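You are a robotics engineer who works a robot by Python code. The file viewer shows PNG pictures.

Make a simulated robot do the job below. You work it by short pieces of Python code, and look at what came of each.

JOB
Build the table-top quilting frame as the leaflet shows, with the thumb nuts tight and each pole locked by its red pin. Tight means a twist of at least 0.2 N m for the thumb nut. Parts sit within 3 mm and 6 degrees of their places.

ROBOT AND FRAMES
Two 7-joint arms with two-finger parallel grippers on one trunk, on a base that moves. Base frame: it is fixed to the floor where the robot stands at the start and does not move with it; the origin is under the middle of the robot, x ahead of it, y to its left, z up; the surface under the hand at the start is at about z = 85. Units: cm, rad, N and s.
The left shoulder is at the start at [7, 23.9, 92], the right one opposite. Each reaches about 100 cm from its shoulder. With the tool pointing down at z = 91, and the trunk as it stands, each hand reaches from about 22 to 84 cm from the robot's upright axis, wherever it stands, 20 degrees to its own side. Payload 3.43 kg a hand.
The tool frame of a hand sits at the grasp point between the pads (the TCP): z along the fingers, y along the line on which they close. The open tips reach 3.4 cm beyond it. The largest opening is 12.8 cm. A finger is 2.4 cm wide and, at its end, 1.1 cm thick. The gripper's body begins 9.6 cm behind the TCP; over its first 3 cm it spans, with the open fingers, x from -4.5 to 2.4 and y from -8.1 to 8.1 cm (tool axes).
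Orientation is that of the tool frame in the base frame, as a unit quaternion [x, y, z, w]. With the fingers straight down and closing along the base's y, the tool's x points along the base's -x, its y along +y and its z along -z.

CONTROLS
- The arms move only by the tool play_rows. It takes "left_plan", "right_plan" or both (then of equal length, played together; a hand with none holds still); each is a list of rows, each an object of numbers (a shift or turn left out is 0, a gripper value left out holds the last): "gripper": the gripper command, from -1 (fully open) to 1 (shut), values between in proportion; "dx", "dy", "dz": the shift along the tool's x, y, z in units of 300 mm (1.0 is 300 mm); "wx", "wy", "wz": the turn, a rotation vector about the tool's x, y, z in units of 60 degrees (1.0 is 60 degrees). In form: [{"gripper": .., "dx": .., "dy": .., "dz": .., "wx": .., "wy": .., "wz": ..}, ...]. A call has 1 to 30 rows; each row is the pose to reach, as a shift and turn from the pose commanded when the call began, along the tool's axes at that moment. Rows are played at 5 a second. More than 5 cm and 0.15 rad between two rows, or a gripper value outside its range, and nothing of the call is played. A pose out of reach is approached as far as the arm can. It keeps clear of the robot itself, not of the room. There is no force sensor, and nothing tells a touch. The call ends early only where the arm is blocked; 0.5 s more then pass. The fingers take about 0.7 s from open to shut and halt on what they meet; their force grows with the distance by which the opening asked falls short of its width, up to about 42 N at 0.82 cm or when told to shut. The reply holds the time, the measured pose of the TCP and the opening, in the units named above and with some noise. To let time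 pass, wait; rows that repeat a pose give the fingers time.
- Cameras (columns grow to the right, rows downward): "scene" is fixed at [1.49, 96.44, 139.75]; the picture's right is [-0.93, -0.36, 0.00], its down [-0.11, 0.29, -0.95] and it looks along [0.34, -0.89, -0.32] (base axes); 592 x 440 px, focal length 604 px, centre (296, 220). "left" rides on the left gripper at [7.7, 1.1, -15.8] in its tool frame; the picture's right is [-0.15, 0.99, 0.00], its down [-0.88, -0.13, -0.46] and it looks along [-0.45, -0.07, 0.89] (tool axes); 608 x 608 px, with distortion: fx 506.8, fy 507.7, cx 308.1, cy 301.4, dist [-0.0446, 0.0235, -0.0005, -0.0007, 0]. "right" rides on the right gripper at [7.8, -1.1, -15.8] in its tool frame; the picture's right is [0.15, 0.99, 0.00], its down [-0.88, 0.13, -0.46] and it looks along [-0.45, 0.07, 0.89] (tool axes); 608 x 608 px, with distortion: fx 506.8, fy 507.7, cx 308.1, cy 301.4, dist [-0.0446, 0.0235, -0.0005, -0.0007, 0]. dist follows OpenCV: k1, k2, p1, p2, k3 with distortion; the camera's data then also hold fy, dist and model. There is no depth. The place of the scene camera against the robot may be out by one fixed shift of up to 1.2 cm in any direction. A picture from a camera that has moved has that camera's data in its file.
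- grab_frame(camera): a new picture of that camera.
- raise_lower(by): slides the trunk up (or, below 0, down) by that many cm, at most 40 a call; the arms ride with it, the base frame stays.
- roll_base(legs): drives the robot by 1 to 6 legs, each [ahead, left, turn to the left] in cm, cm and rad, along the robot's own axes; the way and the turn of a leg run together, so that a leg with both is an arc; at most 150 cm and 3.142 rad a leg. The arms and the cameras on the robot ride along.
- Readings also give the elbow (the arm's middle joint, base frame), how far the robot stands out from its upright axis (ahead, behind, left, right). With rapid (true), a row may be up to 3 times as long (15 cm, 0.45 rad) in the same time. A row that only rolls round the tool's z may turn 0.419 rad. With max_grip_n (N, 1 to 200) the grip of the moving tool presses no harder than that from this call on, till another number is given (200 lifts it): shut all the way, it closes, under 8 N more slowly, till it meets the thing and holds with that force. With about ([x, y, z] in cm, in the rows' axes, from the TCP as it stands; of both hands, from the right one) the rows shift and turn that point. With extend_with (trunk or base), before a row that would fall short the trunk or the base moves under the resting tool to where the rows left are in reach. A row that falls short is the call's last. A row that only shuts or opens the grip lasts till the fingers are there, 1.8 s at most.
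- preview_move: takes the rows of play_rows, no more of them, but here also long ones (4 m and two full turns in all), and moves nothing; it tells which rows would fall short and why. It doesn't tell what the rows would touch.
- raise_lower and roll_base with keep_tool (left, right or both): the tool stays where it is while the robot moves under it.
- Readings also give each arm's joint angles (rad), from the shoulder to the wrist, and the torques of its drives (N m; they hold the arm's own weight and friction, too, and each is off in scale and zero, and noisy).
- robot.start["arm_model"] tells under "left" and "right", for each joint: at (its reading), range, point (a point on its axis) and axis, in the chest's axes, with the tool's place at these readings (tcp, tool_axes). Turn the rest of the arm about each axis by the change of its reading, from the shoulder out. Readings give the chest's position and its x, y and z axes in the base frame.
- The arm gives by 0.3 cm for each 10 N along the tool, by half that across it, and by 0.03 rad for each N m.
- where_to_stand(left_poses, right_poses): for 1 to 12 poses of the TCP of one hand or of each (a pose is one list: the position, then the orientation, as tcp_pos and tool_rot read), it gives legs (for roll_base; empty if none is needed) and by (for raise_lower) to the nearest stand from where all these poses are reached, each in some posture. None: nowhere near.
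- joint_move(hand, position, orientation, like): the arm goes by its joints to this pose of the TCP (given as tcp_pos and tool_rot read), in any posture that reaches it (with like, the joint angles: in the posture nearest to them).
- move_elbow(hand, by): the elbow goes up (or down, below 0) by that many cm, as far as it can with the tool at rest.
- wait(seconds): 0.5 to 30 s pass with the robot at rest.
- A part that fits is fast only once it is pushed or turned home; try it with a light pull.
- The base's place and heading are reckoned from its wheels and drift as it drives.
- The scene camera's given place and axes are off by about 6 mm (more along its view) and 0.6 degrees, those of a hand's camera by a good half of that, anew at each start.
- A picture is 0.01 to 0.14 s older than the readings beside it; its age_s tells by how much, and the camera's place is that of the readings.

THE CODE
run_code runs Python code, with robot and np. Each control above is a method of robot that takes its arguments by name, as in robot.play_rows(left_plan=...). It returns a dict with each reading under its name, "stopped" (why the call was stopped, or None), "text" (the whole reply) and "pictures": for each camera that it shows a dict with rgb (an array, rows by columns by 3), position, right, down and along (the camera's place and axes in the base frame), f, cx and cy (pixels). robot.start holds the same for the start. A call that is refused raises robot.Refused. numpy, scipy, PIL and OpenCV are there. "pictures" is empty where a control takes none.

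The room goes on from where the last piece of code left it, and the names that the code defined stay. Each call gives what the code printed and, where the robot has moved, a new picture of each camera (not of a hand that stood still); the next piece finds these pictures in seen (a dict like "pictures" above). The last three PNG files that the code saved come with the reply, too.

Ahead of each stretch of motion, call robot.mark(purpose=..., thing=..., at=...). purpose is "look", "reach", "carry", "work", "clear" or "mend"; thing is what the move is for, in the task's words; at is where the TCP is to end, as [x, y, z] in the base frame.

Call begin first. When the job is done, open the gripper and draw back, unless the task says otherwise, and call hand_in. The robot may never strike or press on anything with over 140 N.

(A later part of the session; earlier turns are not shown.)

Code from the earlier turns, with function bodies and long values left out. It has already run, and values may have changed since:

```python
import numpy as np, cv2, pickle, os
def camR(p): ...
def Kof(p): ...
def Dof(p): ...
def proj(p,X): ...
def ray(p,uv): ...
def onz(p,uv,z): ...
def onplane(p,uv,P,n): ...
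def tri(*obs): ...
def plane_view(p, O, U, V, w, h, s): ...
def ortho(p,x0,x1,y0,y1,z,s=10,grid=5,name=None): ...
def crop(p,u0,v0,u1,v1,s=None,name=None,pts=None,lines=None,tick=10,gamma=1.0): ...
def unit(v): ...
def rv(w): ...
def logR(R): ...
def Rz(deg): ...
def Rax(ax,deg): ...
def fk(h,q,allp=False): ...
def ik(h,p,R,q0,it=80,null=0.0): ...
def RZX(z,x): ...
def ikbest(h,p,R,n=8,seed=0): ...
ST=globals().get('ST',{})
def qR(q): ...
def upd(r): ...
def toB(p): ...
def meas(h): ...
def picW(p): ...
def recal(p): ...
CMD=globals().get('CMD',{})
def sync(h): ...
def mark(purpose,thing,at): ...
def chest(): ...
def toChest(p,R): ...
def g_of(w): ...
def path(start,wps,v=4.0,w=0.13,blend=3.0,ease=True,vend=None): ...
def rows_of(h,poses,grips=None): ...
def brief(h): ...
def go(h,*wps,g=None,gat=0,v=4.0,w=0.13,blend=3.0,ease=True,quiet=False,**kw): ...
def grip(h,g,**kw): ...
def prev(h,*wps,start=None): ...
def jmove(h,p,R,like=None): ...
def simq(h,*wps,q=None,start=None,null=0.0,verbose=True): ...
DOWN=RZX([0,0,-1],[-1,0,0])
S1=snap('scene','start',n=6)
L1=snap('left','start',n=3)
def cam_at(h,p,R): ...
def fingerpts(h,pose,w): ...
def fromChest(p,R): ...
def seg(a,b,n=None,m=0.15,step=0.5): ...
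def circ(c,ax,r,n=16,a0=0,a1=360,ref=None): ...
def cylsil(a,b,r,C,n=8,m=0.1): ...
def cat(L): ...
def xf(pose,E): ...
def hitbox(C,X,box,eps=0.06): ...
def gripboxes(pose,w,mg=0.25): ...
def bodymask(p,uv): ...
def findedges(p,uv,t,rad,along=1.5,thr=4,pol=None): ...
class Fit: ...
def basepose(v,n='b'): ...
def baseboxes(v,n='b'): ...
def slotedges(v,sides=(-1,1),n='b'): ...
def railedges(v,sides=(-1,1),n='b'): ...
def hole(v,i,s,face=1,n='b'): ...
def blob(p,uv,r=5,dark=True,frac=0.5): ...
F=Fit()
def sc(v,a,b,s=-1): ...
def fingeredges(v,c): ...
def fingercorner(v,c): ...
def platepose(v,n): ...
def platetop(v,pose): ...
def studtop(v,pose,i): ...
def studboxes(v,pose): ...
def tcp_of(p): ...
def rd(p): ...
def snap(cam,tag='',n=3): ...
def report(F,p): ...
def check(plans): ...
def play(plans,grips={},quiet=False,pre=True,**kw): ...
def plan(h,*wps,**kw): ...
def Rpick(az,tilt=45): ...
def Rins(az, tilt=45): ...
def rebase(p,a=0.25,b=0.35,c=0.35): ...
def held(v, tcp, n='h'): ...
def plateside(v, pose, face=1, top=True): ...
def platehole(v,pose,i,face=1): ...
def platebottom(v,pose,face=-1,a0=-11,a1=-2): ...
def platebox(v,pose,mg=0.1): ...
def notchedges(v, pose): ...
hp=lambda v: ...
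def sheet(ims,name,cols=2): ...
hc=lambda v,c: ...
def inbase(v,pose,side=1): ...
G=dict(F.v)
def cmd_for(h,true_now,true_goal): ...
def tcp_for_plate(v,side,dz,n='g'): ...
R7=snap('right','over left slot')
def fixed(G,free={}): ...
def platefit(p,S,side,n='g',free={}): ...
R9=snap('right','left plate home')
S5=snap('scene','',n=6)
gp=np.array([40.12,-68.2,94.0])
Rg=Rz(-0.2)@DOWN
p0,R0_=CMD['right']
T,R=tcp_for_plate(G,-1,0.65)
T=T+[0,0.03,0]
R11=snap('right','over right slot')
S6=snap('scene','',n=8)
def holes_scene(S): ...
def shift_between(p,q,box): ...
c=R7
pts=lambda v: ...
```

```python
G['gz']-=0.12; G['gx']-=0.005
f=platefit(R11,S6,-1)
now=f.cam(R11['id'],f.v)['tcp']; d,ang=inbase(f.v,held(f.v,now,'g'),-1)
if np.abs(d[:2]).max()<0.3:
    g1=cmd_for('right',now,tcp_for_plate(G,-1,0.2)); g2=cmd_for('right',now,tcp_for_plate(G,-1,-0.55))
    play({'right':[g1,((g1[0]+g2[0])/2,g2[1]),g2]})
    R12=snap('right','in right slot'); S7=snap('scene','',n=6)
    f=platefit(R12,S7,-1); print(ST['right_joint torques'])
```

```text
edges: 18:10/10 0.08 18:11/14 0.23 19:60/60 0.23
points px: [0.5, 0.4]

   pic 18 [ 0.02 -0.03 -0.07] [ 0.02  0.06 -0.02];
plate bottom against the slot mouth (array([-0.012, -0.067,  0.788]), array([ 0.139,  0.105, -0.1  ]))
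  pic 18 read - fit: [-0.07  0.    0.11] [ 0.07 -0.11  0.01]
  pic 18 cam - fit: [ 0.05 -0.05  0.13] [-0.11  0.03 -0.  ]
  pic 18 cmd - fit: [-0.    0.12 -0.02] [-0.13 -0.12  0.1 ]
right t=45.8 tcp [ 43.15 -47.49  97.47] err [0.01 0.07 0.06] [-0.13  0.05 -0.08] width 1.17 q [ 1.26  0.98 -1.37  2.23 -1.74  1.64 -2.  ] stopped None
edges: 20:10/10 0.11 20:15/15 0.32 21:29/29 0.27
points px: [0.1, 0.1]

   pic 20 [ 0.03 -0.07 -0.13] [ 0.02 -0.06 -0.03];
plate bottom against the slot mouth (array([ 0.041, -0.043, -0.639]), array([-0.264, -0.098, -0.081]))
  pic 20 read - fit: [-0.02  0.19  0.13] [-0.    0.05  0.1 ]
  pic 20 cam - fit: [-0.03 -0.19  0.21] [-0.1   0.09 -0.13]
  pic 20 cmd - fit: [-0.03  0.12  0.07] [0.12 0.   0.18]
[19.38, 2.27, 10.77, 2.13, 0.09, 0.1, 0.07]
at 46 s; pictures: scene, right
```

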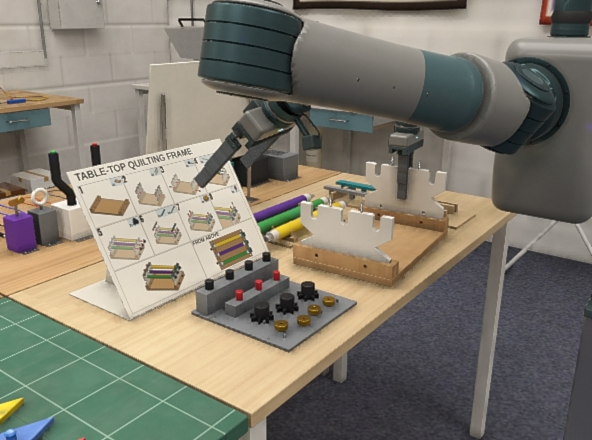

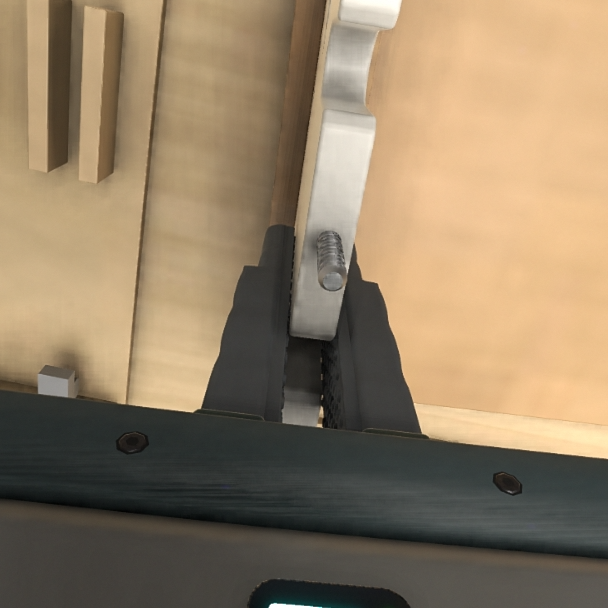

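```python
p0,R0_=CMD['right']
go('right',(p0+[0,0,-2.65],R0_),v=0.8)
R13=snap('right','right plate home'); S8=snap('scene','',n=6)
f=platefit(R13,None,-1); d,ang=inbase(f.v,held(f.v,f.cam(R13['id'],f.v)['tcp'],'g'),-1)
if d[2]<-2.8:
    p0,R0_=CMD['right']
    mark('clear','side plate',p0+[0,0,14])
    play({'right':[(p0+[0,0,0.3],R0_)]*2},{'right':[g_of(4.0)]},quiet=True)
    go('right',(p0+[0,0,14],R0_),v=3.5)
    R14=snap('right','above right plate'); S9=snap('scene','plates in',n=8)
```

```text
right t=47.1 tcp [ 43.3  -47.49  95.13] err [0.15 0.08 0.37] [-0.35  0.01 -0.19] width 1.18 q [ 1.22  0.97 -1.39  2.22 -1.79  1.61 -2.  ] stopped None
edges: 22:9/9 0.08 22:13/13 0.27

   pic 22 [ 0.05 -0.02  0.07] [ 0.   -0.02 -0.01];
plate bottom against the slot mouth (array([ 0.14 , -0.003, -2.872]), array([-0.424, -0.06 , -0.097]))
  pic 22 read - fit: [0.02 0.13 0.03] [-0.06 -0.01  0.01]
  pic 22 cam - fit: [-0.03 -0.2   0.18] [-0.04  0.09 -0.06]
  pic 22 cmd - fit: [-0.13  0.05 -0.35] [ 0.29 -0.02  0.2 ]
right t=49.9 tcp [ 43.23 -47.5  108.74] err [ 0.08  0.06 -0.02] [-0.35  0.01 -0.19] width 4.02 q [ 1.45  0.96 -1.25  2.23 -1.5   1.79 -1.96] stopped None
at 50 s; pictures: scene, right
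```

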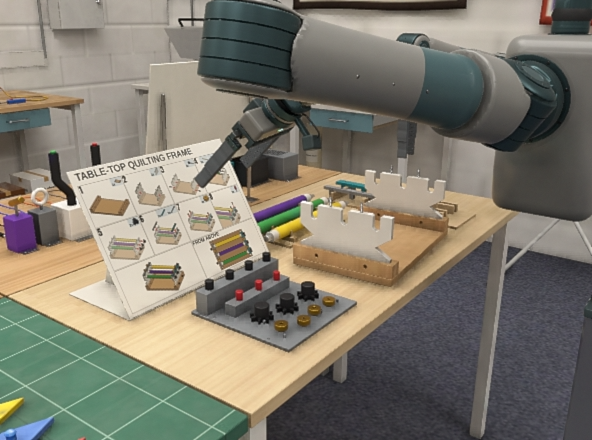

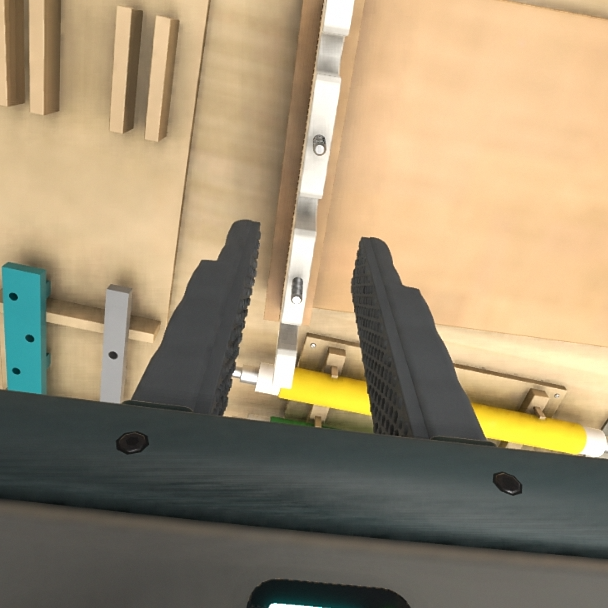

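```python
f=fixed(G); f.pic(R14,st=0.1,sr=0.003)
P,Rbs=basepose(G)
for n,s in(('C',-1),('D',1)):
    t=P+Rbs@[0,s*G['Bc'],G['H']-3+G['Hp']]; print(n,'nominal top',t)
    f.par(**{n+'u':(t[0],.3),n+'v':(t[1],.1),n+'z':(t[2],.5),n+'yaw':(G['byaw'],.3),n+'roll':(0,.5),n+'pitch':(0,1)})
    def topfront(v,c,n=n):
        t=v['Tp']/2; l=11; E=[seg([l,t,0],[l,t,-4.2],8,0.3),seg([-l,t,0],[-l,t,-4.2],8,0.3)]
        for k in(-1,1): E+=[seg([k*1.1,t,0],[k*3.2,t,0],4),seg([k*4.4,t,0],[k*6.4,t,0],4),seg([k*8.6,t,0],[k*l,t,0],4)]
        return xf(platepose(v,n),cat(E))
    f.edges(S9,topfront,sig=0.8)
f.edges(R14,lambda v,c:platetop(v,platepose(v,'C')),lambda v,c:studboxes(v,platepose(v,'C')),sig=0.6)
f.edges(R14,lambda v,c:railedges(v),lambda v,c:baseboxes(v)+[platebox(v,platepose(v,'C'))],sig=0.7)
for i,uv in zip((-1,1),[(320,149),(296,298.5)]): f.point(R14,lambda v,c,i=i:studtop(v,platepose(v,'C'),i),uv,1)
f.solve(rads=(3,2,1.5))
CORN=np.array([1.2,0,3.4])
def simz(h,wps,q,start,dz=0,null=0.15):
    ps=path(start,wps,ease=False,blend=0); worst=(9,0,0); me=0; out=[]
    for a in ps:
        q,e,m=ik(h,*toChest(a[0]-[0,0,dz],a[1]),q,it=22,null=null); me=max(me,e); out.append((a[2],q.copy(),m))
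    return out,me
def showsim(h,wps,q,start,dz=0,null=0.05):
    out,me=simz(h,wps,q,start,dz,null); print(h,'dz',dz,'err %.2f'%me,'min margin %.2f'%min(o[2] for o in out))
    for k in range(1,len(wps)+1):
        o=min(out,key=lambda o:abs(o[0]-k)); pts=fk(h,o[1],True)[2]; print('    ',k,o[1].round(2),'m %.2f'%o[2],'elbow',(fromChest(pts[3],np.eye(3))[0]+[0,0,dz]).round(0))
hr=[hole(G,i,-1) for i in(1,-1)]; hl=[hole(G,i,1) for i in(1,-1)]; print(hr,hl)
for dz in(0,10):
  for az in(50,75):
    R=Rpick(az,35); T=np.array([51,12.4,90])-R@CORN; Ri=Rins(94.8,35); Ti=hr[1]-Ri@CORN
    print('az',az)
    showsim('right',[(T+[-3,-8,14],R),(T,R),(T+[0,0,8],R),([42,-30,112],DOWN),(Ti+[0,-7,12],Ri),(Ti+[0,-5,0],Ri),(Ti,Ri)],np.array(ST['right_joint angles']),CMD['right'],dz)
```

```text
C nominal top [ 43.162 -47.686  99.663]
D nominal top [ 40.258 -13.279  99.663]
edges: 25:40/40 0.44 25:40/40 0.15 24:56/58 0.42 24:55/57 0.30
points px: [3.5, 0.4]
Cu=43.014(0.048)  Cv=-47.672(0.023)  Cz=100.308(0.043)  Cyaw=4.885(0.075)  Croll=0.110(0.436)  Cpitch=0.541(0.262)  Du=40.329(0.075)  Dv=-13.276(0.097)  Dz=100.372(0.053)  Dyaw=4.909(0.262)  Droll=0.053(0.497)  Dpitch=0.235(0.330)
   pic 24 [ 0.04 -0.    0.09] [-0.05  0.06  0.03];
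[array([ 49.285, -49.007,  88.604]), array([ 37.348, -50.015,  88.604])] [array([ 46.073, -10.95 ,  88.604]), array([ 34.136, -11.957,  88.604])]
az 50
right dz 0 err 0.00 min margin 0.17
     1 [ 1.68 -0.04 -1.69  1.86 -2.06  1.13 -1.96] m 0.36 elbow [ 46. -39. 132.]
     2 [ 1.48 -0.23 -1.86  1.49 -2.21  0.95 -2.01] m 0.17 elbow [ 44. -31. 123.]
     3 [ 1.63 -0.17 -1.78  1.62 -2.04  1.05 -1.98] m 0.23 elbow [ 45. -34. 129.]
     4 [ 1.87  0.52 -1.68  2.17 -1.35  1.45 -1.54] m 0.34 elbow [ 40. -63. 138.]
     5 [ 1.14  1.5  -1.42  1.87 -0.72  1.21 -1.67] m 0.64 elbow [  9. -87. 125.]
     6 [ 0.84  1.38 -1.41  1.76 -0.69  1.02 -1.85] m 0.76 elbow [ 12. -86. 120.]
     7 [ 0.82  1.35 -1.39  1.84 -0.75  0.94 -1.76] m 0.67 elbow [ 13. -85. 120.]
az 75
right dz 0 err 0.00 min margin 0.25
     1 [ 1.61  0.05 -1.63  1.78 -1.83  0.96 -2.63] m 0.37 elbow [ 46. -43. 129.]
     2 [ 1.45 -0.15 -1.81  1.42 -1.9   0.75 -2.73] m 0.25 elbow [ 45. -35. 121.]
     3 [ 1.61 -0.09 -1.76  1.57 -1.81  0.86 -2.57] m 0.31 elbow [ 46. -37. 128.]
     4 [ 1.88  0.52 -1.69  2.17 -1.35  1.44 -1.56] m 0.34 elbow [ 40. -63. 139.]
     5 [ 1.15  1.5  -1.43  1.87 -0.72  1.21 -1.67] m 0.64 elbow [  9. -87. 125.]
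     6 [ 0.85  1.39 -1.41  1.76 -0.69  1.02 -1.86] m 0.76 elbow [ 12. -86. 121.]
     7 [ 0.83  1.35 -1.39  1.84 -0.75  0.94 -1.76] m 0.67 elbow [ 13. -85. 120.]
az 50
right dz 10 err 0.00 min margin 0.16
     1 [ 1.49 -0.04 -1.78  1.82 -2.28  1.11 -1.95] m 0.36 elbow [ 46. -39. 133.]
     2 [ 1.28 -0.24 -1.91  1.36 -2.37  0.89 -2.05] m 0.16 elbow [ 42. -31. 125.]
     3 [ 1.43 -0.18 -1.84  1.55 -2.23  1.02 -1.98] m 0.22 elbow [ 44. -33. 131.]
     4 [ 1.67  0.51 -1.76  2.19 -1.59  1.4  -1.49] m 0.32 elbow [ 42. -63. 141.]
     5 [ 0.9   1.41 -1.39  1.76 -0.74  1.1  -1.85] m 0.75 elbow [ 11. -86. 132.]
     6 [ 0.63  1.24 -1.32  1.55 -0.7   1.   -2.01] m 0.96 elbow [ 14. -84. 124.]
     7 [ 0.61  1.21 -1.3   1.64 -0.77  0.93 -1.92] m 0.88 elbow [ 14. -83. 123.]
az 75
right dz 10 err 0.00 min margin 0.21
     1 [ 1.47  0.04 -1.75  1.74 -2.    0.86 -2.6 ] m 0.40 elbow [ 46. -43. 133.]
     2 [ 1.3  -0.19 -1.92  1.27 -1.97  0.63 -2.77] m 0.21 elbow [ 43. -33. 125.]
     3 [ 1.47 -0.12 -1.87  1.49 -1.95  0.76 -2.55] m 0.28 elbow [ 45. -36. 132.]
     4 [ 1.69  0.51 -1.77  2.19 -1.59  1.39 -1.5 ] m 0.32 elbow [ 42. -63. 141.]
     5 [ 0.9   1.41 -1.4   1.76 -0.74  1.1  -1.85] m 0.75 elbow [ 11. -86. 132.]
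     6 [ 0.63  1.24 -1.32  1.55 -0.7   1.   -2.01] m 0.96 elbow [ 14. -84. 124.]
     7 [ 0.62  1.21 -1.31  1.64 -0.77  0.93 -1.92] m 0.88 elbow [ 14. -83. 123.]
at 50 s; pictures: none, as the robot has not moved
```

```python
v=dict(f.v)
for n,s in(('C',-1),('D',1)):
    t=P+Rbs@[0,s*G['Bc'],G['H']-3+G['Hp']]; v.update({n+'u':t[0],n+'v':t[1],n+'z':t[2],n+'pitch':0,n+'roll':0})
def outline(v,pose):
    o=[(11,-12.7),(11,-9.4),(7.5,-7.1),(11,-4.5),(11,0),(-11,0),(-11,-4.5),(-7.5,-7.1),(-11,-9.4),(-11,-12.7)]
    return np.array([pose[0]+pose[1]@[a,0.6,z] for a,z in o])
a_=crop(S9,285,165,460,290,s=7,lines=[proj(S9,outline(v,platepose(v,n))) for n in'CD'])
b_=crop(R14,250,0,380,400,s=3,pts=proj(R14,np.vstack([platetop(v,platepose(v,'C'))[0],[studtop(v,platepose(v,'C'),i) for i in(-1,1)]])))
sheet([a_,b_],'a.png')
print(shift_between(S5,S9,(298,198,335,235)),shift_between(S5,S9,(366,208,398,258)),shift_between(S8,S9,(420,172,450,215)))
```

```text
(array([ 0.171, -0.036], dtype=float32), 0.9694732953369734) (array([-0.036, -0.38 ], dtype=float32), 0.9201448414672739) (array([0.185, 0.034], dtype=float32), 0.9617772344174093)
at 50 s; pictures: a.png
```

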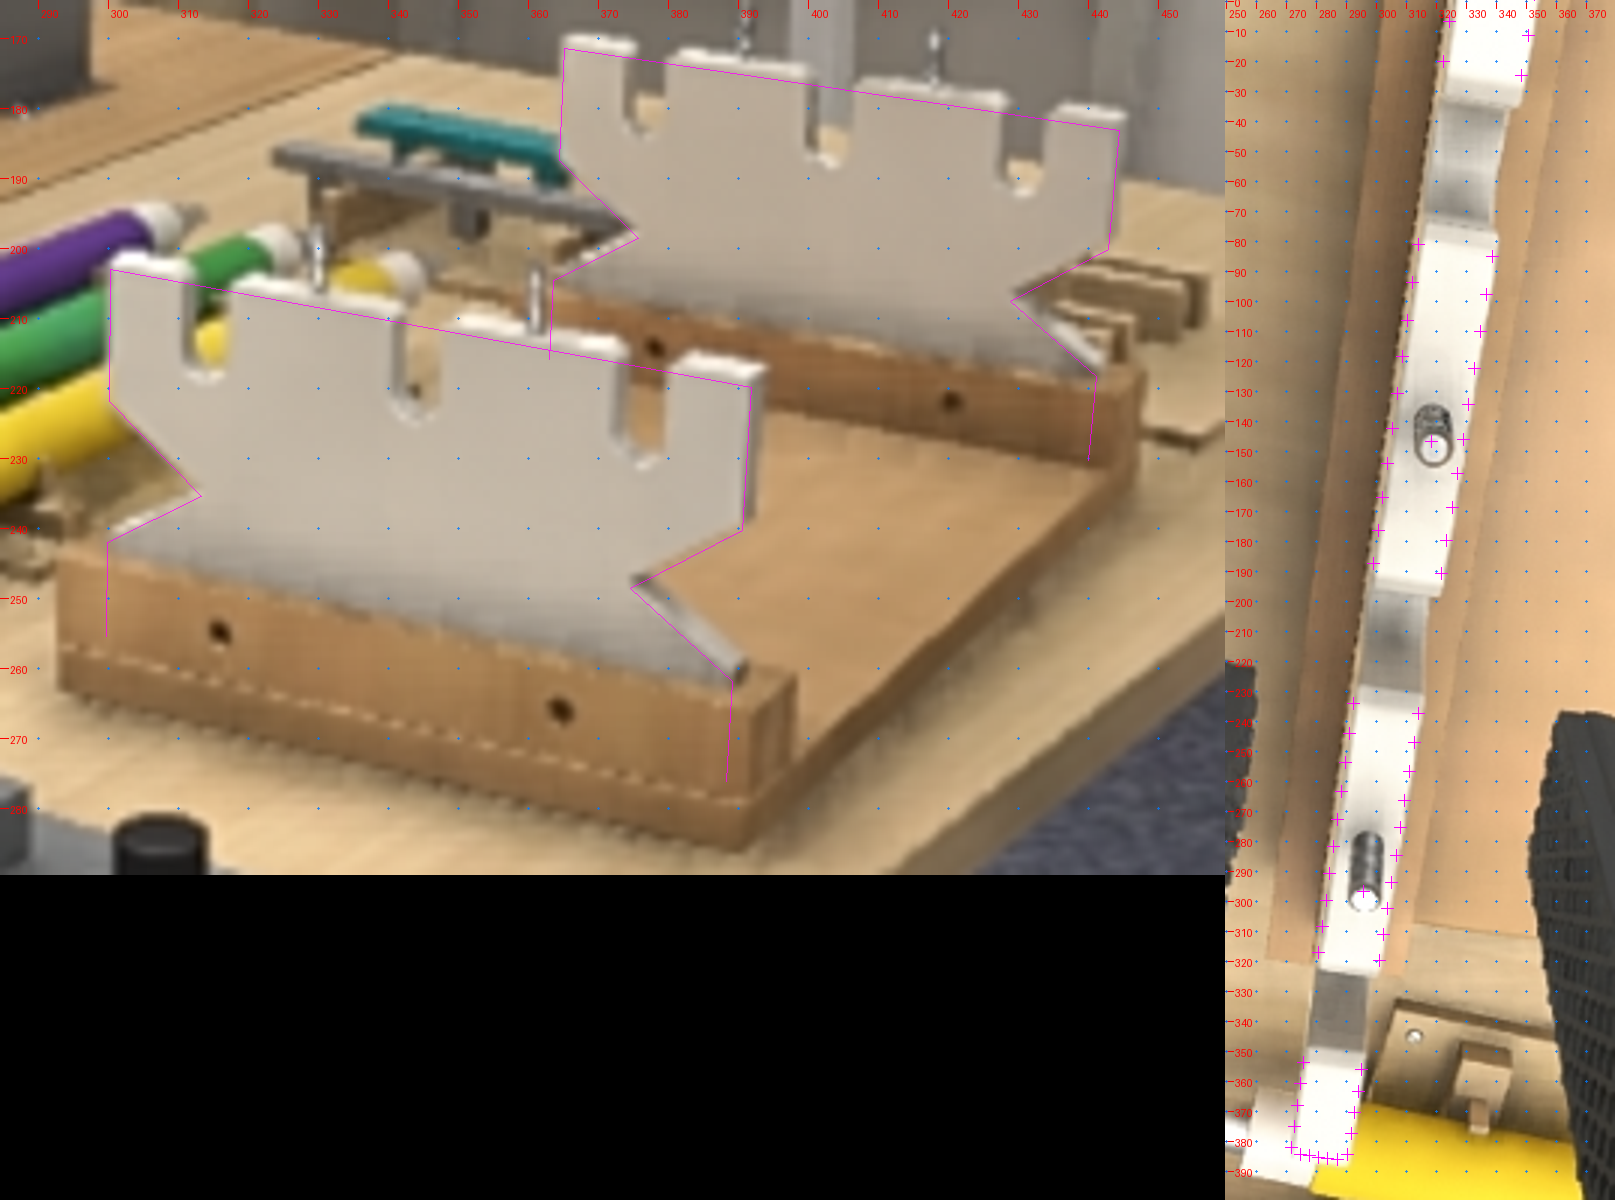

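```python
def roll(R,deg): return R@Rz(deg)
for dz in(0,8):
  for az in(-90,):
    R=Rpick(az,45); T=np.array([51,6.6,90])-R@CORN; Ri=Rins(-85.2,45); Ti=hl[1]-Ri@CORN
    st=(T-R[:,2]*10,R); o=ikbest('left',*toChest(st[0]-[0,0,dz],R),n=12)
    for m,q in o[:6]: print(round(m,2),q.round(2))
    q=[q for m,q in o if q[5]>0 and q[1]<1.9 and q[2]<0][0]
    showsim('left',[(T,R),(T+[0,0,7],R),((T+Ti)/2+[0,4,8],roll(R,-90)),(Ti+[0,6,4],Ri),(Ti+[0,5,0],Ri),(Ti,Ri)],q,st,dz)
    q0=np.array(ST['left_joint angles'])
    if dz==0:
        for t in np.linspace(0,1,9):
            Tt,RT,pts,_=fk('left',q0+(q-q0)*t,True); Tt,RT=fromChest(Tt,RT); print('  ',Tt.round(1),RT[:,2].round(2),RT[:,0].round(2),fromChest(pts[3],RT)[0].round(0))
```

```text
0.82 [ 1.16  1.24 -1.31  1.68 -0.96  1.19  1.81]
0.77 [ 1.02  1.22 -1.12  1.68 -1.01  1.24  1.85]
0.61 [ 0.73  1.13 -0.68  1.68  1.98 -1.4  -1.21]
0.59 [ 0.7   1.11 -0.64  1.68  1.97 -1.42 -1.2 ]
0.59 [ 0.7   1.11 -0.64  1.68  1.97 -1.42 -1.2 ]
left dz 0 err 40.51 min margin 0.00
     1 [ 1.08  1.16 -1.34  1.73 -1.04  1.04  1.86] m 0.79 elbow [ 22.  42. 118.]
     2 [ 1.17  1.17 -1.32  1.82 -1.05  1.07  2.07] m 0.70 elbow [ 22.  42. 120.]
     3 [ 2.21  1.02 -2.57  2.15 -0.46  0.44  3.  ] m 0.00 elbow [ 24.  39. 139.]
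     4 [ 1.87  1.07 -2.57  2.38  1.44 -0.21  2.65] m 0.00 elbow [ 25.  40. 131.]
     5 [ 1.38  1.12 -2.09  2.35  1.2  -0.39  2.87] m 0.13 elbow [ 24.  41. 122.]
     6 [ 1.13  1.06 -1.78  2.37  1.08 -0.55  3.  ] m 0.00 elbow [ 25.  39. 116.]
   [ 50.1  11.8 113.8] [ 0.72  0.   -0.69] [-0.69 -0.1  -0.72] [ 20.  42. 136.]
   [ 50.6  12.9 110.4] [ 0.6  0.  -0.8] [-0.63 -0.62 -0.47] [ 21.  42. 134.]
   [ 50.7  13.6 107.5] [ 0.47 -0.03 -0.88] [-0.3  -0.95 -0.12] [ 21.  42. 132.]
   [ 50.4  14.  104.9] [ 0.33 -0.1  -0.94] [ 0.2  -0.96  0.17] [ 22.  43. 130.]
   [ 50.1  14.  102.9] [ 0.21 -0.19 -0.96] [ 0.69 -0.67  0.28] [ 22.  43. 128.]
   [ 49.8  14.  101.4] [ 0.1  -0.31 -0.94] [ 0.97 -0.17  0.16] [ 21.  43. 126.]
   [ 49.8  14.  100.6] [ 0.03 -0.45 -0.89] [ 0.93  0.34 -0.14] [ 21.  43. 125.]
   [ 50.2  14.3 100.2] [-0.01 -0.58 -0.81] [ 0.56  0.67 -0.48] [ 20.  43. 123.]
   [ 51.   15.2 100.3] [ 0.   -0.71 -0.71] [-0.    0.71 -0.71] [ 19.  43. 121.]
0.91 [ 1.02  1.19 -1.32  1.6  -0.97  1.1   1.69]
0.83 [ 0.86  1.16 -1.08  1.6  -1.06  1.17  1.74]
0.66 [ 0.6   1.06 -0.66  1.6   1.91 -1.34 -1.32]
0.63 [ 0.57  1.04 -0.61  1.6   1.89 -1.37 -1.31]
0.63 [ 0.56  1.04 -0.6   1.6   1.88 -1.38 -1.31]
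left dz 8 err 20.80 min margin 0.00
     1 [ 0.95  1.09 -1.35  1.62 -1.05  0.97  1.73] m 0.90 elbow [ 22.  40. 123.]
     2 [ 1.03  1.13 -1.34  1.74 -1.08  0.99  1.95] m 0.78 elbow [ 22.  41. 125.]
     3 [ 1.89  1.01 -2.57  2.04 -0.47  0.38  3.  ] m 0.00 elbow [ 27.  39. 140.]
     4 [ 1.53  1.06 -2.39  2.25  1.25 -0.18  2.68] m 0.18 elbow [ 26.  40. 132.]
     5 [ 1.08  1.07 -1.93  2.19  1.16 -0.36  2.75] m 0.25 elbow [ 23.  40. 123.]
     6 [ 0.91  1.01 -1.71  2.21  1.04 -0.49  2.87] m 0.13 elbow [ 23.  38. 119.]
at 50 s; pictures: none, as the robot has not moved
```

```python
for dz in(0,8):
    R=Rpick(-90,45); T=np.array([51,6.6,90])-R@CORN; Ri=Rins(-85.2,45); Ti=hl[1]-Ri@CORN
    st=(T-R[:,2]*10,R); q,e,m=ik('left',*toChest(st[0]-[0,0,dz],R),[1.16,1.24,-1.31,1.68,-0.96,1.19,1.81])
    showsim('left',[(T,R),(T+[0,0,7],R),((T+Ti)/2+[0,4,8],roll(R,90)),(Ti+[0,6,4],Ri),(Ti+[0,5,0],Ri),(Ti,Ri)],q,st,dz)
```

```text
left dz 0 err 0.00 min margin 0.13
     1 [ 1.08  1.16 -1.34  1.73 -1.04  1.04  1.86] m 0.79 elbow [ 22.  42. 118.]
     2 [ 1.15  1.17 -1.31  1.82 -1.05  1.08  1.91] m 0.70 elbow [ 22.  42. 120.]
     3 [ 0.93  1.24 -1.13  2.13 -1.23  0.98  0.61] m 0.39 elbow [ 18.  43. 118.]
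     4 [ 0.68  1.22 -1.1   2.38 -1.67  0.8  -0.46] m 0.13 elbow [ 15.  43. 115.]
     5 [ 0.6   1.13 -1.13  2.35 -1.82  0.78 -0.49] m 0.16 elbow [ 16.  41. 111.]
     6 [ 0.6   1.02 -1.13  2.37 -1.95  0.85 -0.35] m 0.14 elbow [ 19.  39. 108.]
left dz 8 err 0.00 min margin 0.26
     1 [ 0.97  1.09 -1.37  1.62 -1.04  0.96  1.72] m 0.90 elbow [ 22.  40. 123.]
     2 [ 1.03  1.13 -1.34  1.74 -1.08  0.99  1.79] m 0.78 elbow [ 22.  41. 125.]
     3 [ 0.78  1.19 -1.15  2.04 -1.3   0.9   0.5 ] m 0.48 elbow [ 17.  42. 123.]
     4 [ 0.54  1.16 -1.14  2.25 -1.75  0.72 -0.58] m 0.26 elbow [ 15.  42. 119.]
     5 [ 0.47  1.07 -1.16  2.19 -1.87  0.7  -0.64] m 0.32 elbow [ 15.  40. 115.]
     6 [ 0.47  0.97 -1.15  2.21 -1.99  0.76 -0.51] m 0.30 elbow [ 17.  37. 112.]
at 50 s; pictures: none, as the robot has not moved
```

```python
RPL=Rpick(-90,45); T=np.array([51,6.6,90])-RPL@CORN; pre=T-RPL[:,2]*12
q,e,m=ik('left',*toChest(pre,RPL),[1.16,1.24,-1.31,1.68,-0.96,1.19,1.81])
mark('reach','black pin',T)
jmove('left',pre,RPL,like=q)
L4=snap('left','before pin 2',n=4)
crop(L4,0,0,608,480,s=3,name='a.png',tick=20)
```

```text
left t=55.6 tcp [ 51.02  16.76 101.69] err [ 0.02  0.12 -0.05] [-0.03 -0.08 -0.04] width 12.8 q [ 1.17  1.26 -1.28  1.67 -0.94  1.23  1.8 ] stopped None
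at 56 s; pictures: scene, left, a.png
```

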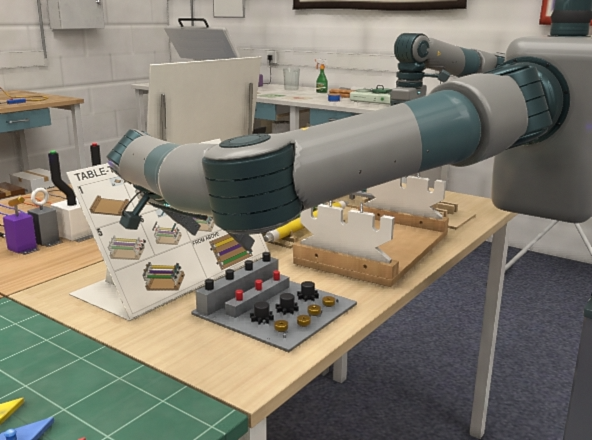

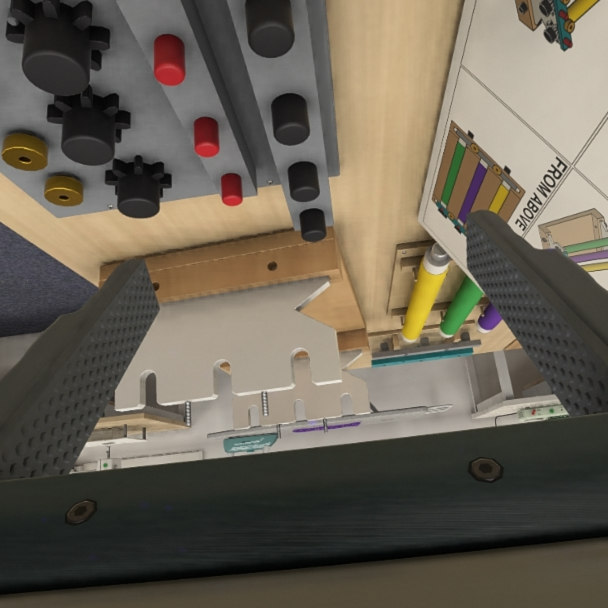

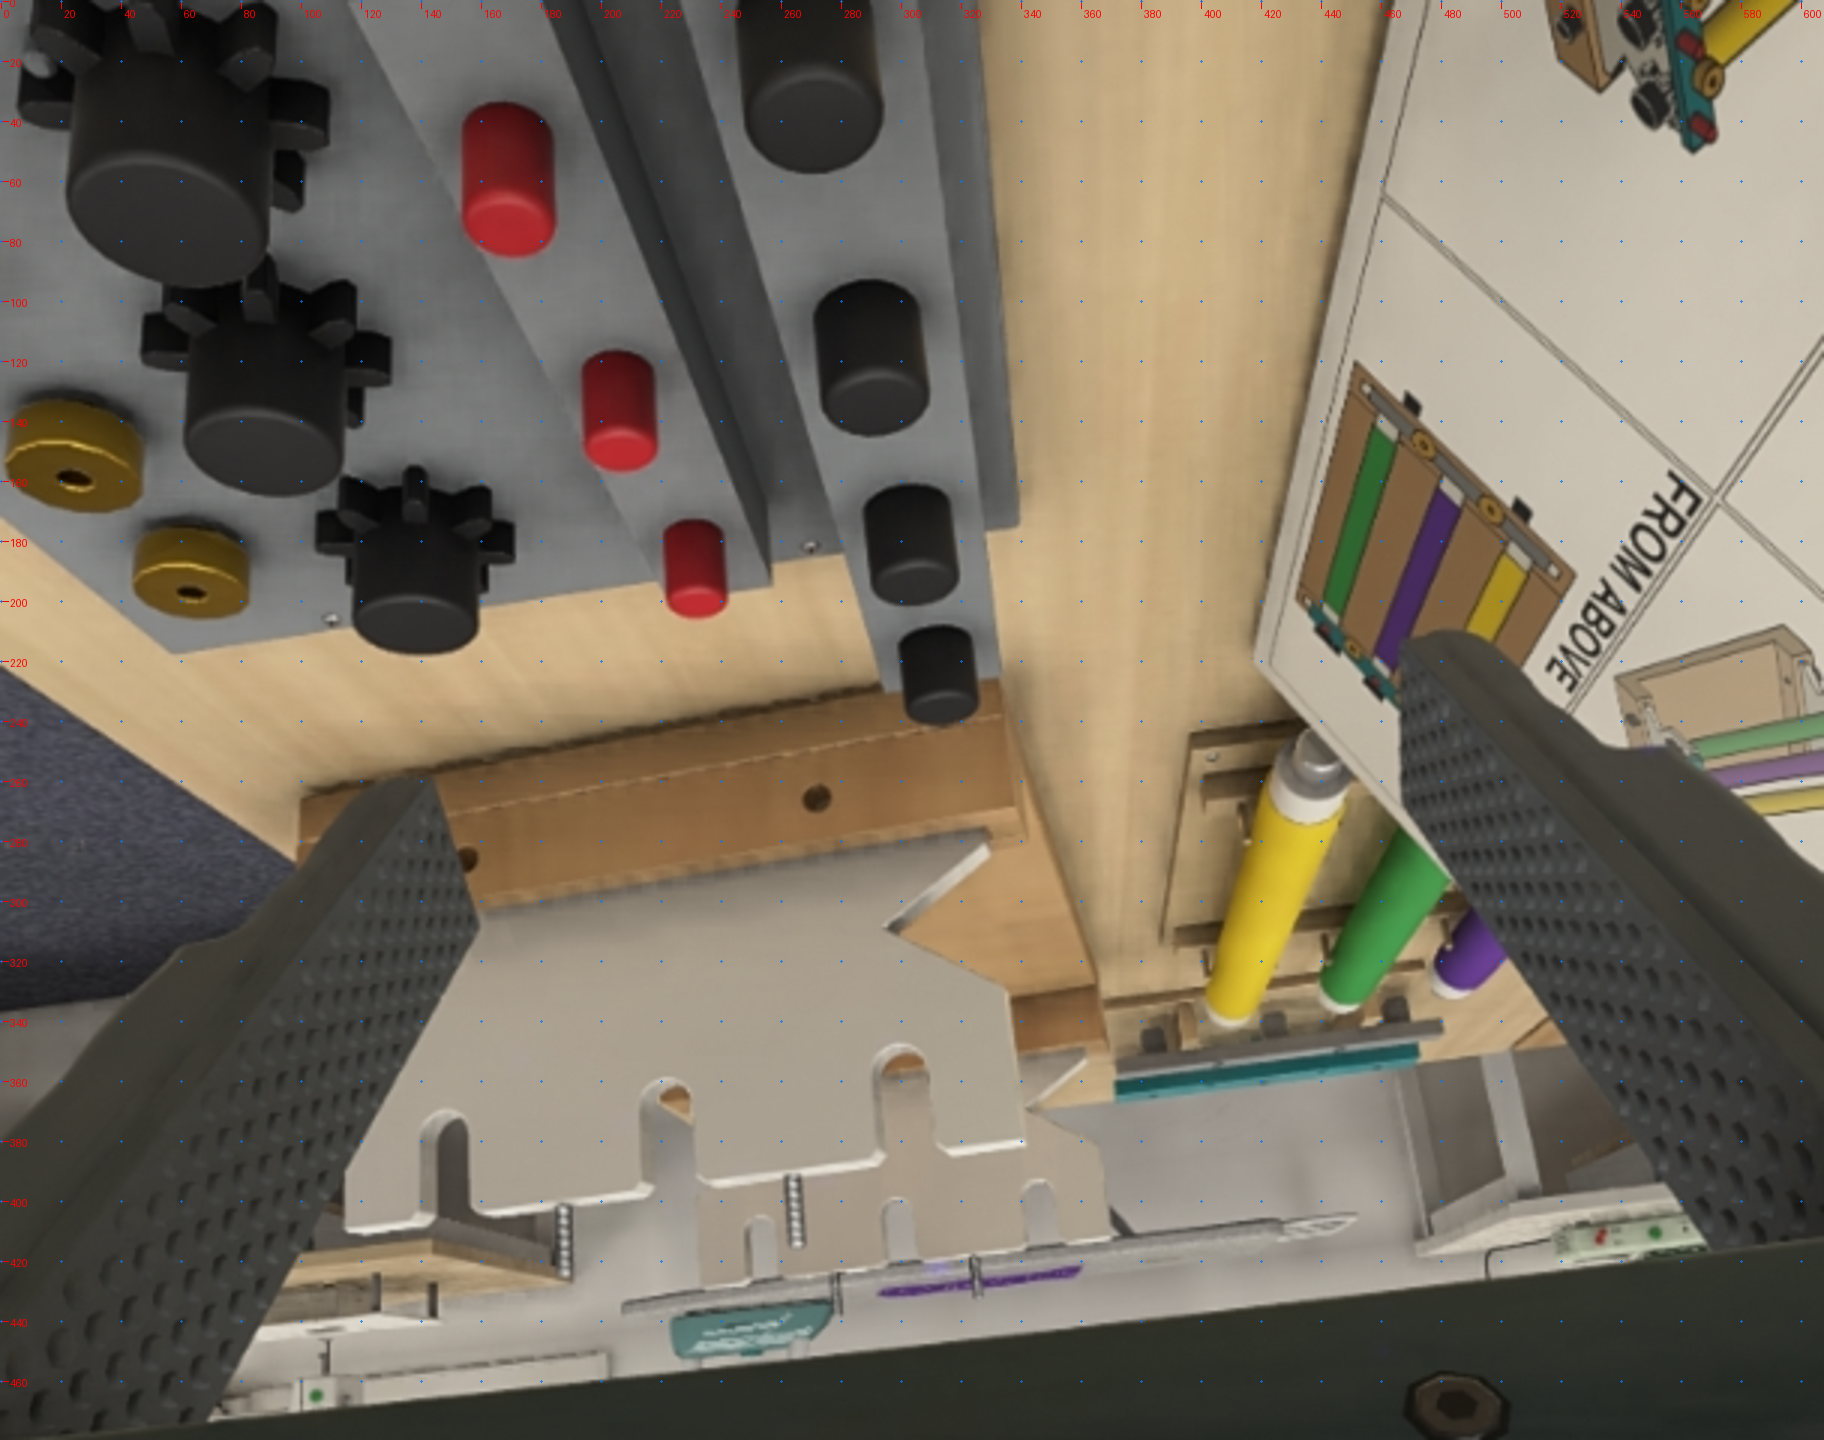

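```python
lib10 = r'''
def capsil(a,b,r,f,C,ends=(0,1),ns=6,na=11,span=75):
    a=np.asarray(a,float); b=np.asarray(b,float); ax=unit(b-a); out=[]
    if ns: out.append(cylsil(a+ax*f,b-ax*f,r,C,ns,0.05))
    for k in ends:
        c0,o=((a,-ax),(b,ax))[k]; d=unit(c0-C); rad=unit(d-o*(d@o)); rad=rad if d@o<0 else -rad; e2=np.cross(o,rad)
        t=np.radians(np.linspace(-span,span,na))[:,None]; e=np.cos(t)*rad+np.sin(t)*e2; c=c0+(r-f)*e-f*o
        dd=c-C; dd/=np.linalg.norm(dd,axis=1)[:,None]; n=np.abs(dd@o)[:,None]*e+np.abs((dd*e).sum(1))[:,None]*o; n/=np.linalg.norm(n,axis=1)[:,None]
        out.append((c+f*n,-np.sin(t)*rad+np.cos(t)*e2))
    return cat(out)
def traypose(v): return np.array([v['tu'],v['tv'],0]),Rz(v['tyaw'])     # origin: middle of the black pins' row
def T_(v,x): p,R=traypose(v); return p+R@np.asarray(x,float)
def blackpin(v,i): return T_(v,[0,(i-2.5)*v['kd'],v['kz']]),T_(v,[0,(i-2.5)*v['kd'],v['kz']+v['kh']])
def redpin(v,i): return T_(v,[v['ra'],(i-2)*v['rd'],v['rz']]),T_(v,[v['ra'],(i-2)*v['rd'],v['rz']+v['rh']])
def rect(a0,a1,b0,b1,z,na=6,nb=24): return cat([seg([a0,b0,z],[a0,b1,z],nb,.3),seg([a1,b0,z],[a1,b1,z],nb,.3),seg([a0,b0,z],[a1,b0,z],na,.3),seg([a0,b1,z],[a1,b1,z],na,.3)])
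def trayedges(v):
    return xf(traypose(v),cat([rect(-v['kw'],v['kw'],-v['kl'],v['kl'],v['kz']),rect(v['ra']-v['rw'],v['ra']+v['rw'],-v['rl'],v['rl'],v['rz']),rect(v['ta0'],v['ta1'],-v['tl'],v['tl'],v['tz'],24,24)]))
def cylbox(a,b,r): return ((np.asarray(a,float),np.eye(3)),[-r,-r,0.02],[r,r,b[2]-a[2]])
def trayboxes(v,black=(1,2,3,4),red=(1,2,3),wheels=(1,2,3),skip=None):
    P=traypose(v); B=[(P,[-v['kw'],-v['kl'],v['tz']],[v['kw'],v['kl'],v['kz']]),(P,[v['ra']-v['rw'],-v['rl'],v['tz']],[v['ra']+v['rw'],v['rl'],v['rz']])]
    B+=[cylbox(*blackpin(v,i),v['kr']+.1) for i in black if skip!=('k',i)]+[cylbox(*redpin(v,i),v['rr']+.1) for i in red if skip!=('r',i)]
    B+=[cylbox(*wheel(v,i),1.7) for i in wheels if skip!=('w',i)]
    return B
def wheel(v,i): return np.array([v[f'w{i}u'],v[f'w{i}v'],v['tz']]),np.array([v[f'w{i}u'],v[f'w{i}v'],v['tz']+v['wh']])
def screw(v,i,s): return T_(v,[v[f'sa{i}'],s*v['sb'],v['tz']+0.1])
def leftplate(v,n='D'): return platepose(v,n)
def plateface(v,pose,face):
    t=face*0.6; l=v['Lp']/2; E=[]
    for k in(-1,1):
        E+=[seg([k*l,t,0],[k*l,t,-4.2],8,0.3)]
    return xf(pose,cat(E))
def holering(v,i,s,face=1):
    return circ(hole(v,i,s,face),basepose(v)[1][:,1],v['hr'],16)
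'''
open('lib10.py','w').write(lib10); exec(lib10)
F.camcal('left')
F.par(tu=(51,1),tv=(9.5,1),tyaw=(0,1),kd=(6,.2),kz=(89.8,1),kh=(1.8,.3),kr=(.9,.1),kw=(1.5,.3),kl=(11,.5),ra=(-5,.5),rd=(6,.2),rz=(87.8,1),rh=(1.8,.3),rr=(.7,.1),rw=(1.3,.3),rl=(8.5,.5),
      ta0=(-20.5,2),ta1=(2,1),tl=(11,.5),tz=(85.7,.4),wh=(3.2,.5),wr=(1.5,.2),sa0=(-3,1),sa1=(-15,2),sb=(10.3,.5),hr=(.35,.1),
      w1u=(40.5,1),w1v=(2.5,1),w2u=(40.5,1),w2v=(9,1),w3u=(40.5,1),w3v=(15.4,1))
for p in(L1,L4,R7,R9): rebase(p); F.pic(p,st=0.08,sr=0.002)
for p in(R7,R9):
    for i in range(3): F.prior[f"p{p['id']}_t{i}"]=(0,0.12)
top=lambda fn,i:(lambda v,c:fn(v,i)[1])
for p,L in[(L1,[(4,(318.7,168)),(3,(251.7,161)),(2,(183.5,153.3)),(1,(114.3,146.3))]),(L4,[(4,(271.3,39)),(3,(291,133.5)),(2,(304.3,193.5)),(1,(313.3,235))]),(S1,[(4,(208.8,280.3)),(3,(229,270.3)),(2,(248.3,261.3)),(1,(266,253))])]:
    for i,uv in L: F.point(p,top(blackpin,i),uv,1.5)
for p,L in[(L1,[(3,(291.5,100.3)),(2,(222.5,92.5)),(1,(153.5,85))]),(L4,[(3,(169.7,74)),(2,(207,149.3)),(1,(232,200))])]:
    for i,uv in L: F.point(p,top(redpin,i),uv,1.5)
for p,L in[(L1,[(3,(297.5,28))]),(L4,[(3,(55.5,72.5)),(2,(88,150.5)),(1,(138,207.5))]),(S1,[(3,(261.3,304.3)),(2,(286.5,295.5)),(1,(307.5,283.5))])]:
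    for i,uv in L: F.point(p,top(wheel,i),uv,2)
for p,L in[(L1,[(0,-1,(112,98.7)),(0,1,(343.5,124.5))]),(L4,[(0,-1,(270,181.7)),(1,-1,(110,206))]),(R7,[(0,-1,(458,344.5)),(1,-1,(541.5,154))]),(R9,[(0,-1,(471.5,372.5)),(1,-1,(567,165.5))])]:
    for i,s,uv in L: F.point(p,lambda v,c,i=i,s=s:screw(v,i,s),uv,1.0)
F.point(L1,lambda v,c:np.array([T_(v,[a*v['kw'],b*v['kl'],v['kz']]) for a,b in[(-1,-1),(1,-1),(-1,1),(1,1)]]),[(93.5,122),(95.5,157),(346,149),(342.5,183)],1)
F.point(L1,lambda v,c:np.array([T_(v,[v['ra']+a*v['rw'],b*v['rl'],v['rz']]) for a,b in[(-1,-1),(1,-1),(-1,1),(1,1)]]),[(127,64.5),(128.5,95.5),(323.5,85.7),(321,117)],1)
F.point(L4,lambda v,c:np.array([T_(v,[v[a],-v['tl'],v['tz']]) for a in('ta0','ta1')]),[(57,217.5),(339.5,174.5)],1.5)
F.point(L4,lambda v,c:hole(v,1,1),blob(L4,(272,265.7),7),0.4)
F.point(L1,fingercorner,[(143,259),(466,212.5)],1.0)
F.solve(rads=(0,0))
```

```text
edges: 1:50/50 0.07 1:66/69 0.13 4:51/51 0.05 4:65/67 0.15 0:164/172 0.19 1:44/44 0.12 1:67/67 0.08 1:61/61 0.09 4:44/44 0.14 4:59/59 0.12 4:51/51 0.09 5:44/44 0.36 5:24/24 0.06 5:22/23 0.07 5:20/20 0.32 5:11/11 0.15 10:79/79 0.14 6:19/19 0.29 7:18/19 0.27 9:19/19 0.44 6:26/26 0.05 6:25/26 0.14 7:34/35 0.28 9:27/27 0.04 9:25/28 0.19
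points px: [0.1, 0.1, 0.1, 0.1, 0.1, 0.1, 0.1, 0.2, 0.7, 1.2, 0.7, 0.6, 0.5, 0.3, 0.2, 0.4, 0.3, 0.4, 0.2, 0.2, 0.6, 0.1, 0.9, 0.1, 0.3, 1.4, 0.4, 0.1, 0.1, 0.1, 0.2, 0.7, 0.9, 0.5, 0.5, 0.4, 0.3, 0.3, 0.7, 0.5, 0.2, 0.3, 0.2, 0.1, 0.6, 0.2, 0.2, 0.3, 0.4, 0.3, 0.4, 0.4, 0.1, 0.1, 0.3, 0.3, 0.3, 0.4, 0.2, 0.2, 0.2, 0.4, 0.4, 0.6, 0.5, 0.3, 0.1, 0.4]
right_w0=-0.005(0.002)  right_t0=0.012(0.031)  right_w1=-0.002(0.001)  right_t1=0.012(0.046)  right_w2=0.000(0.001)  right_t2=-0.303(0.066)  scene_w0=-0.006(0.001)  scene_t0=-0.111(0.258)  scene_w1=0.001(0.002)  scene_t1=0.375(0.203)  scene_w2=-0.011(0.001)  scene_t2=-0.871(0.293)  zt=85.419(0.190)  bu=41.710(0.042)  bv=-30.484(0.042)  byaw=4.810(0.067)  La=24.304(0.046)  Bc=17.261(0.037)  Wr=3.663(0.011)  Ws=1.281(0.006)  Ls=22.118(0.045)  H=4.548(0.185)  hb=1.491(0.186)  ha=5.992(0.016)  hz=3.208(0.186)  fx=1.162(0.015)  fz=3.405(0.069)  fy=0.034(0.007)  Lp=21.988(0.049)  Tp=1.153(0.005)  Dn=7.500(0.200)  Ds=3.753(0.016)  Hs=2.181(0.048)  Au=40.192(0.042)  Av=-60.181(0.033)  Az=98.569(0.087)  Ayaw=-0.249(0.072)  Aroll=-0.096(0.193)  Apitch=0.022(0.081)  Bu=40.157(0.051)  Bv=-68.191(0.038)  Bz=98.562(0.092)  Byaw=-0.181(0.077)  Broll=0.049(0.263)  Bpitch=-0.047(0.090)  gx=0.003(0.039)  gy=-0.004(0.015)  gz=-4.591(0.084)  gyaw=-0.106(0.105)  groll=-0.039(0.165)  gpitch=-0.137(0.109)  Hp=12.696(0.059)  Hh=11.154(0.050)  Tb=1.200(0.020)  left_w0=0.001(0.003)  left_t0=0.177(0.075)  left_w1=-0.000(0.003)  left_t1=-0.250(0.075)  left_w2=-0.001(0.003)  left_t2=0.227(0.099)  tu=50.922(0.062)  tv=9.716(0.082)  tyaw=-0.187(0.174)  kd=5.781(0.042)  kz=89.977(0.206)  kh=1.814(0.187)  kr=0.900(0.100)  kw=1.490(0.043)  kl=10.973(0.069)  ra=-4.965(0.045)  rd=5.804(0.061)  rz=88.033(0.237)  rh=1.788(0.220)  rr=0.700(0.100)  rw=1.272(0.041)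  rl=8.468(0.063)  ta0=-20.829(0.180)  ta1=2.463(0.128)  tl=11.357(0.183)  tz=85.643(0.099)  wh=2.961(0.140)  wr=1.500(0.200)  sa0=-2.997(0.060)  sa1=-15.956(0.075)  sb=10.757(0.062)  hr=0.350(0.100)  w1u=38.961(0.168)  w1v=2.818(0.276)  w2u=38.981(0.155)  w2v=9.730(0.213)  w3u=40.500(0.111)  w3v=15.552(0.129)
   pic 1 [ 0.04  0.02 -0.01] [-0.01  0.02  0.  ];   pic 4 [0.06 0.01 0.05] [ 0.02  0.01 -0.  ];   pic 5 [-0.03  0.02 -0.06] [-0.07 -0.02  0.03];   pic 6 [-0.02 -0.03 -0.02] [ 0.04 -0.02  0.  ];   pic 7 [-0.04 -0.02  0.04] [ 0.05  0.03 -0.04];   pic 9 [-0.   -0.02 -0.04] [-0.08 -0.06 -0.04];   pic 2 [-0.   -0.04  0.01] [-0.04  0.    0.02];   pic 26 [ 0.    0.01 -0.02] [-0.01 -0.    0.01];   pic 11 [ 0.01  0.01 -0.01] [-0.    0.01 -0.01];   pic 15 [0.03 0.02 0.06] [ 0.02 -0.   -0.02];
at 56 s; pictures: none, as the robot has not moved
```

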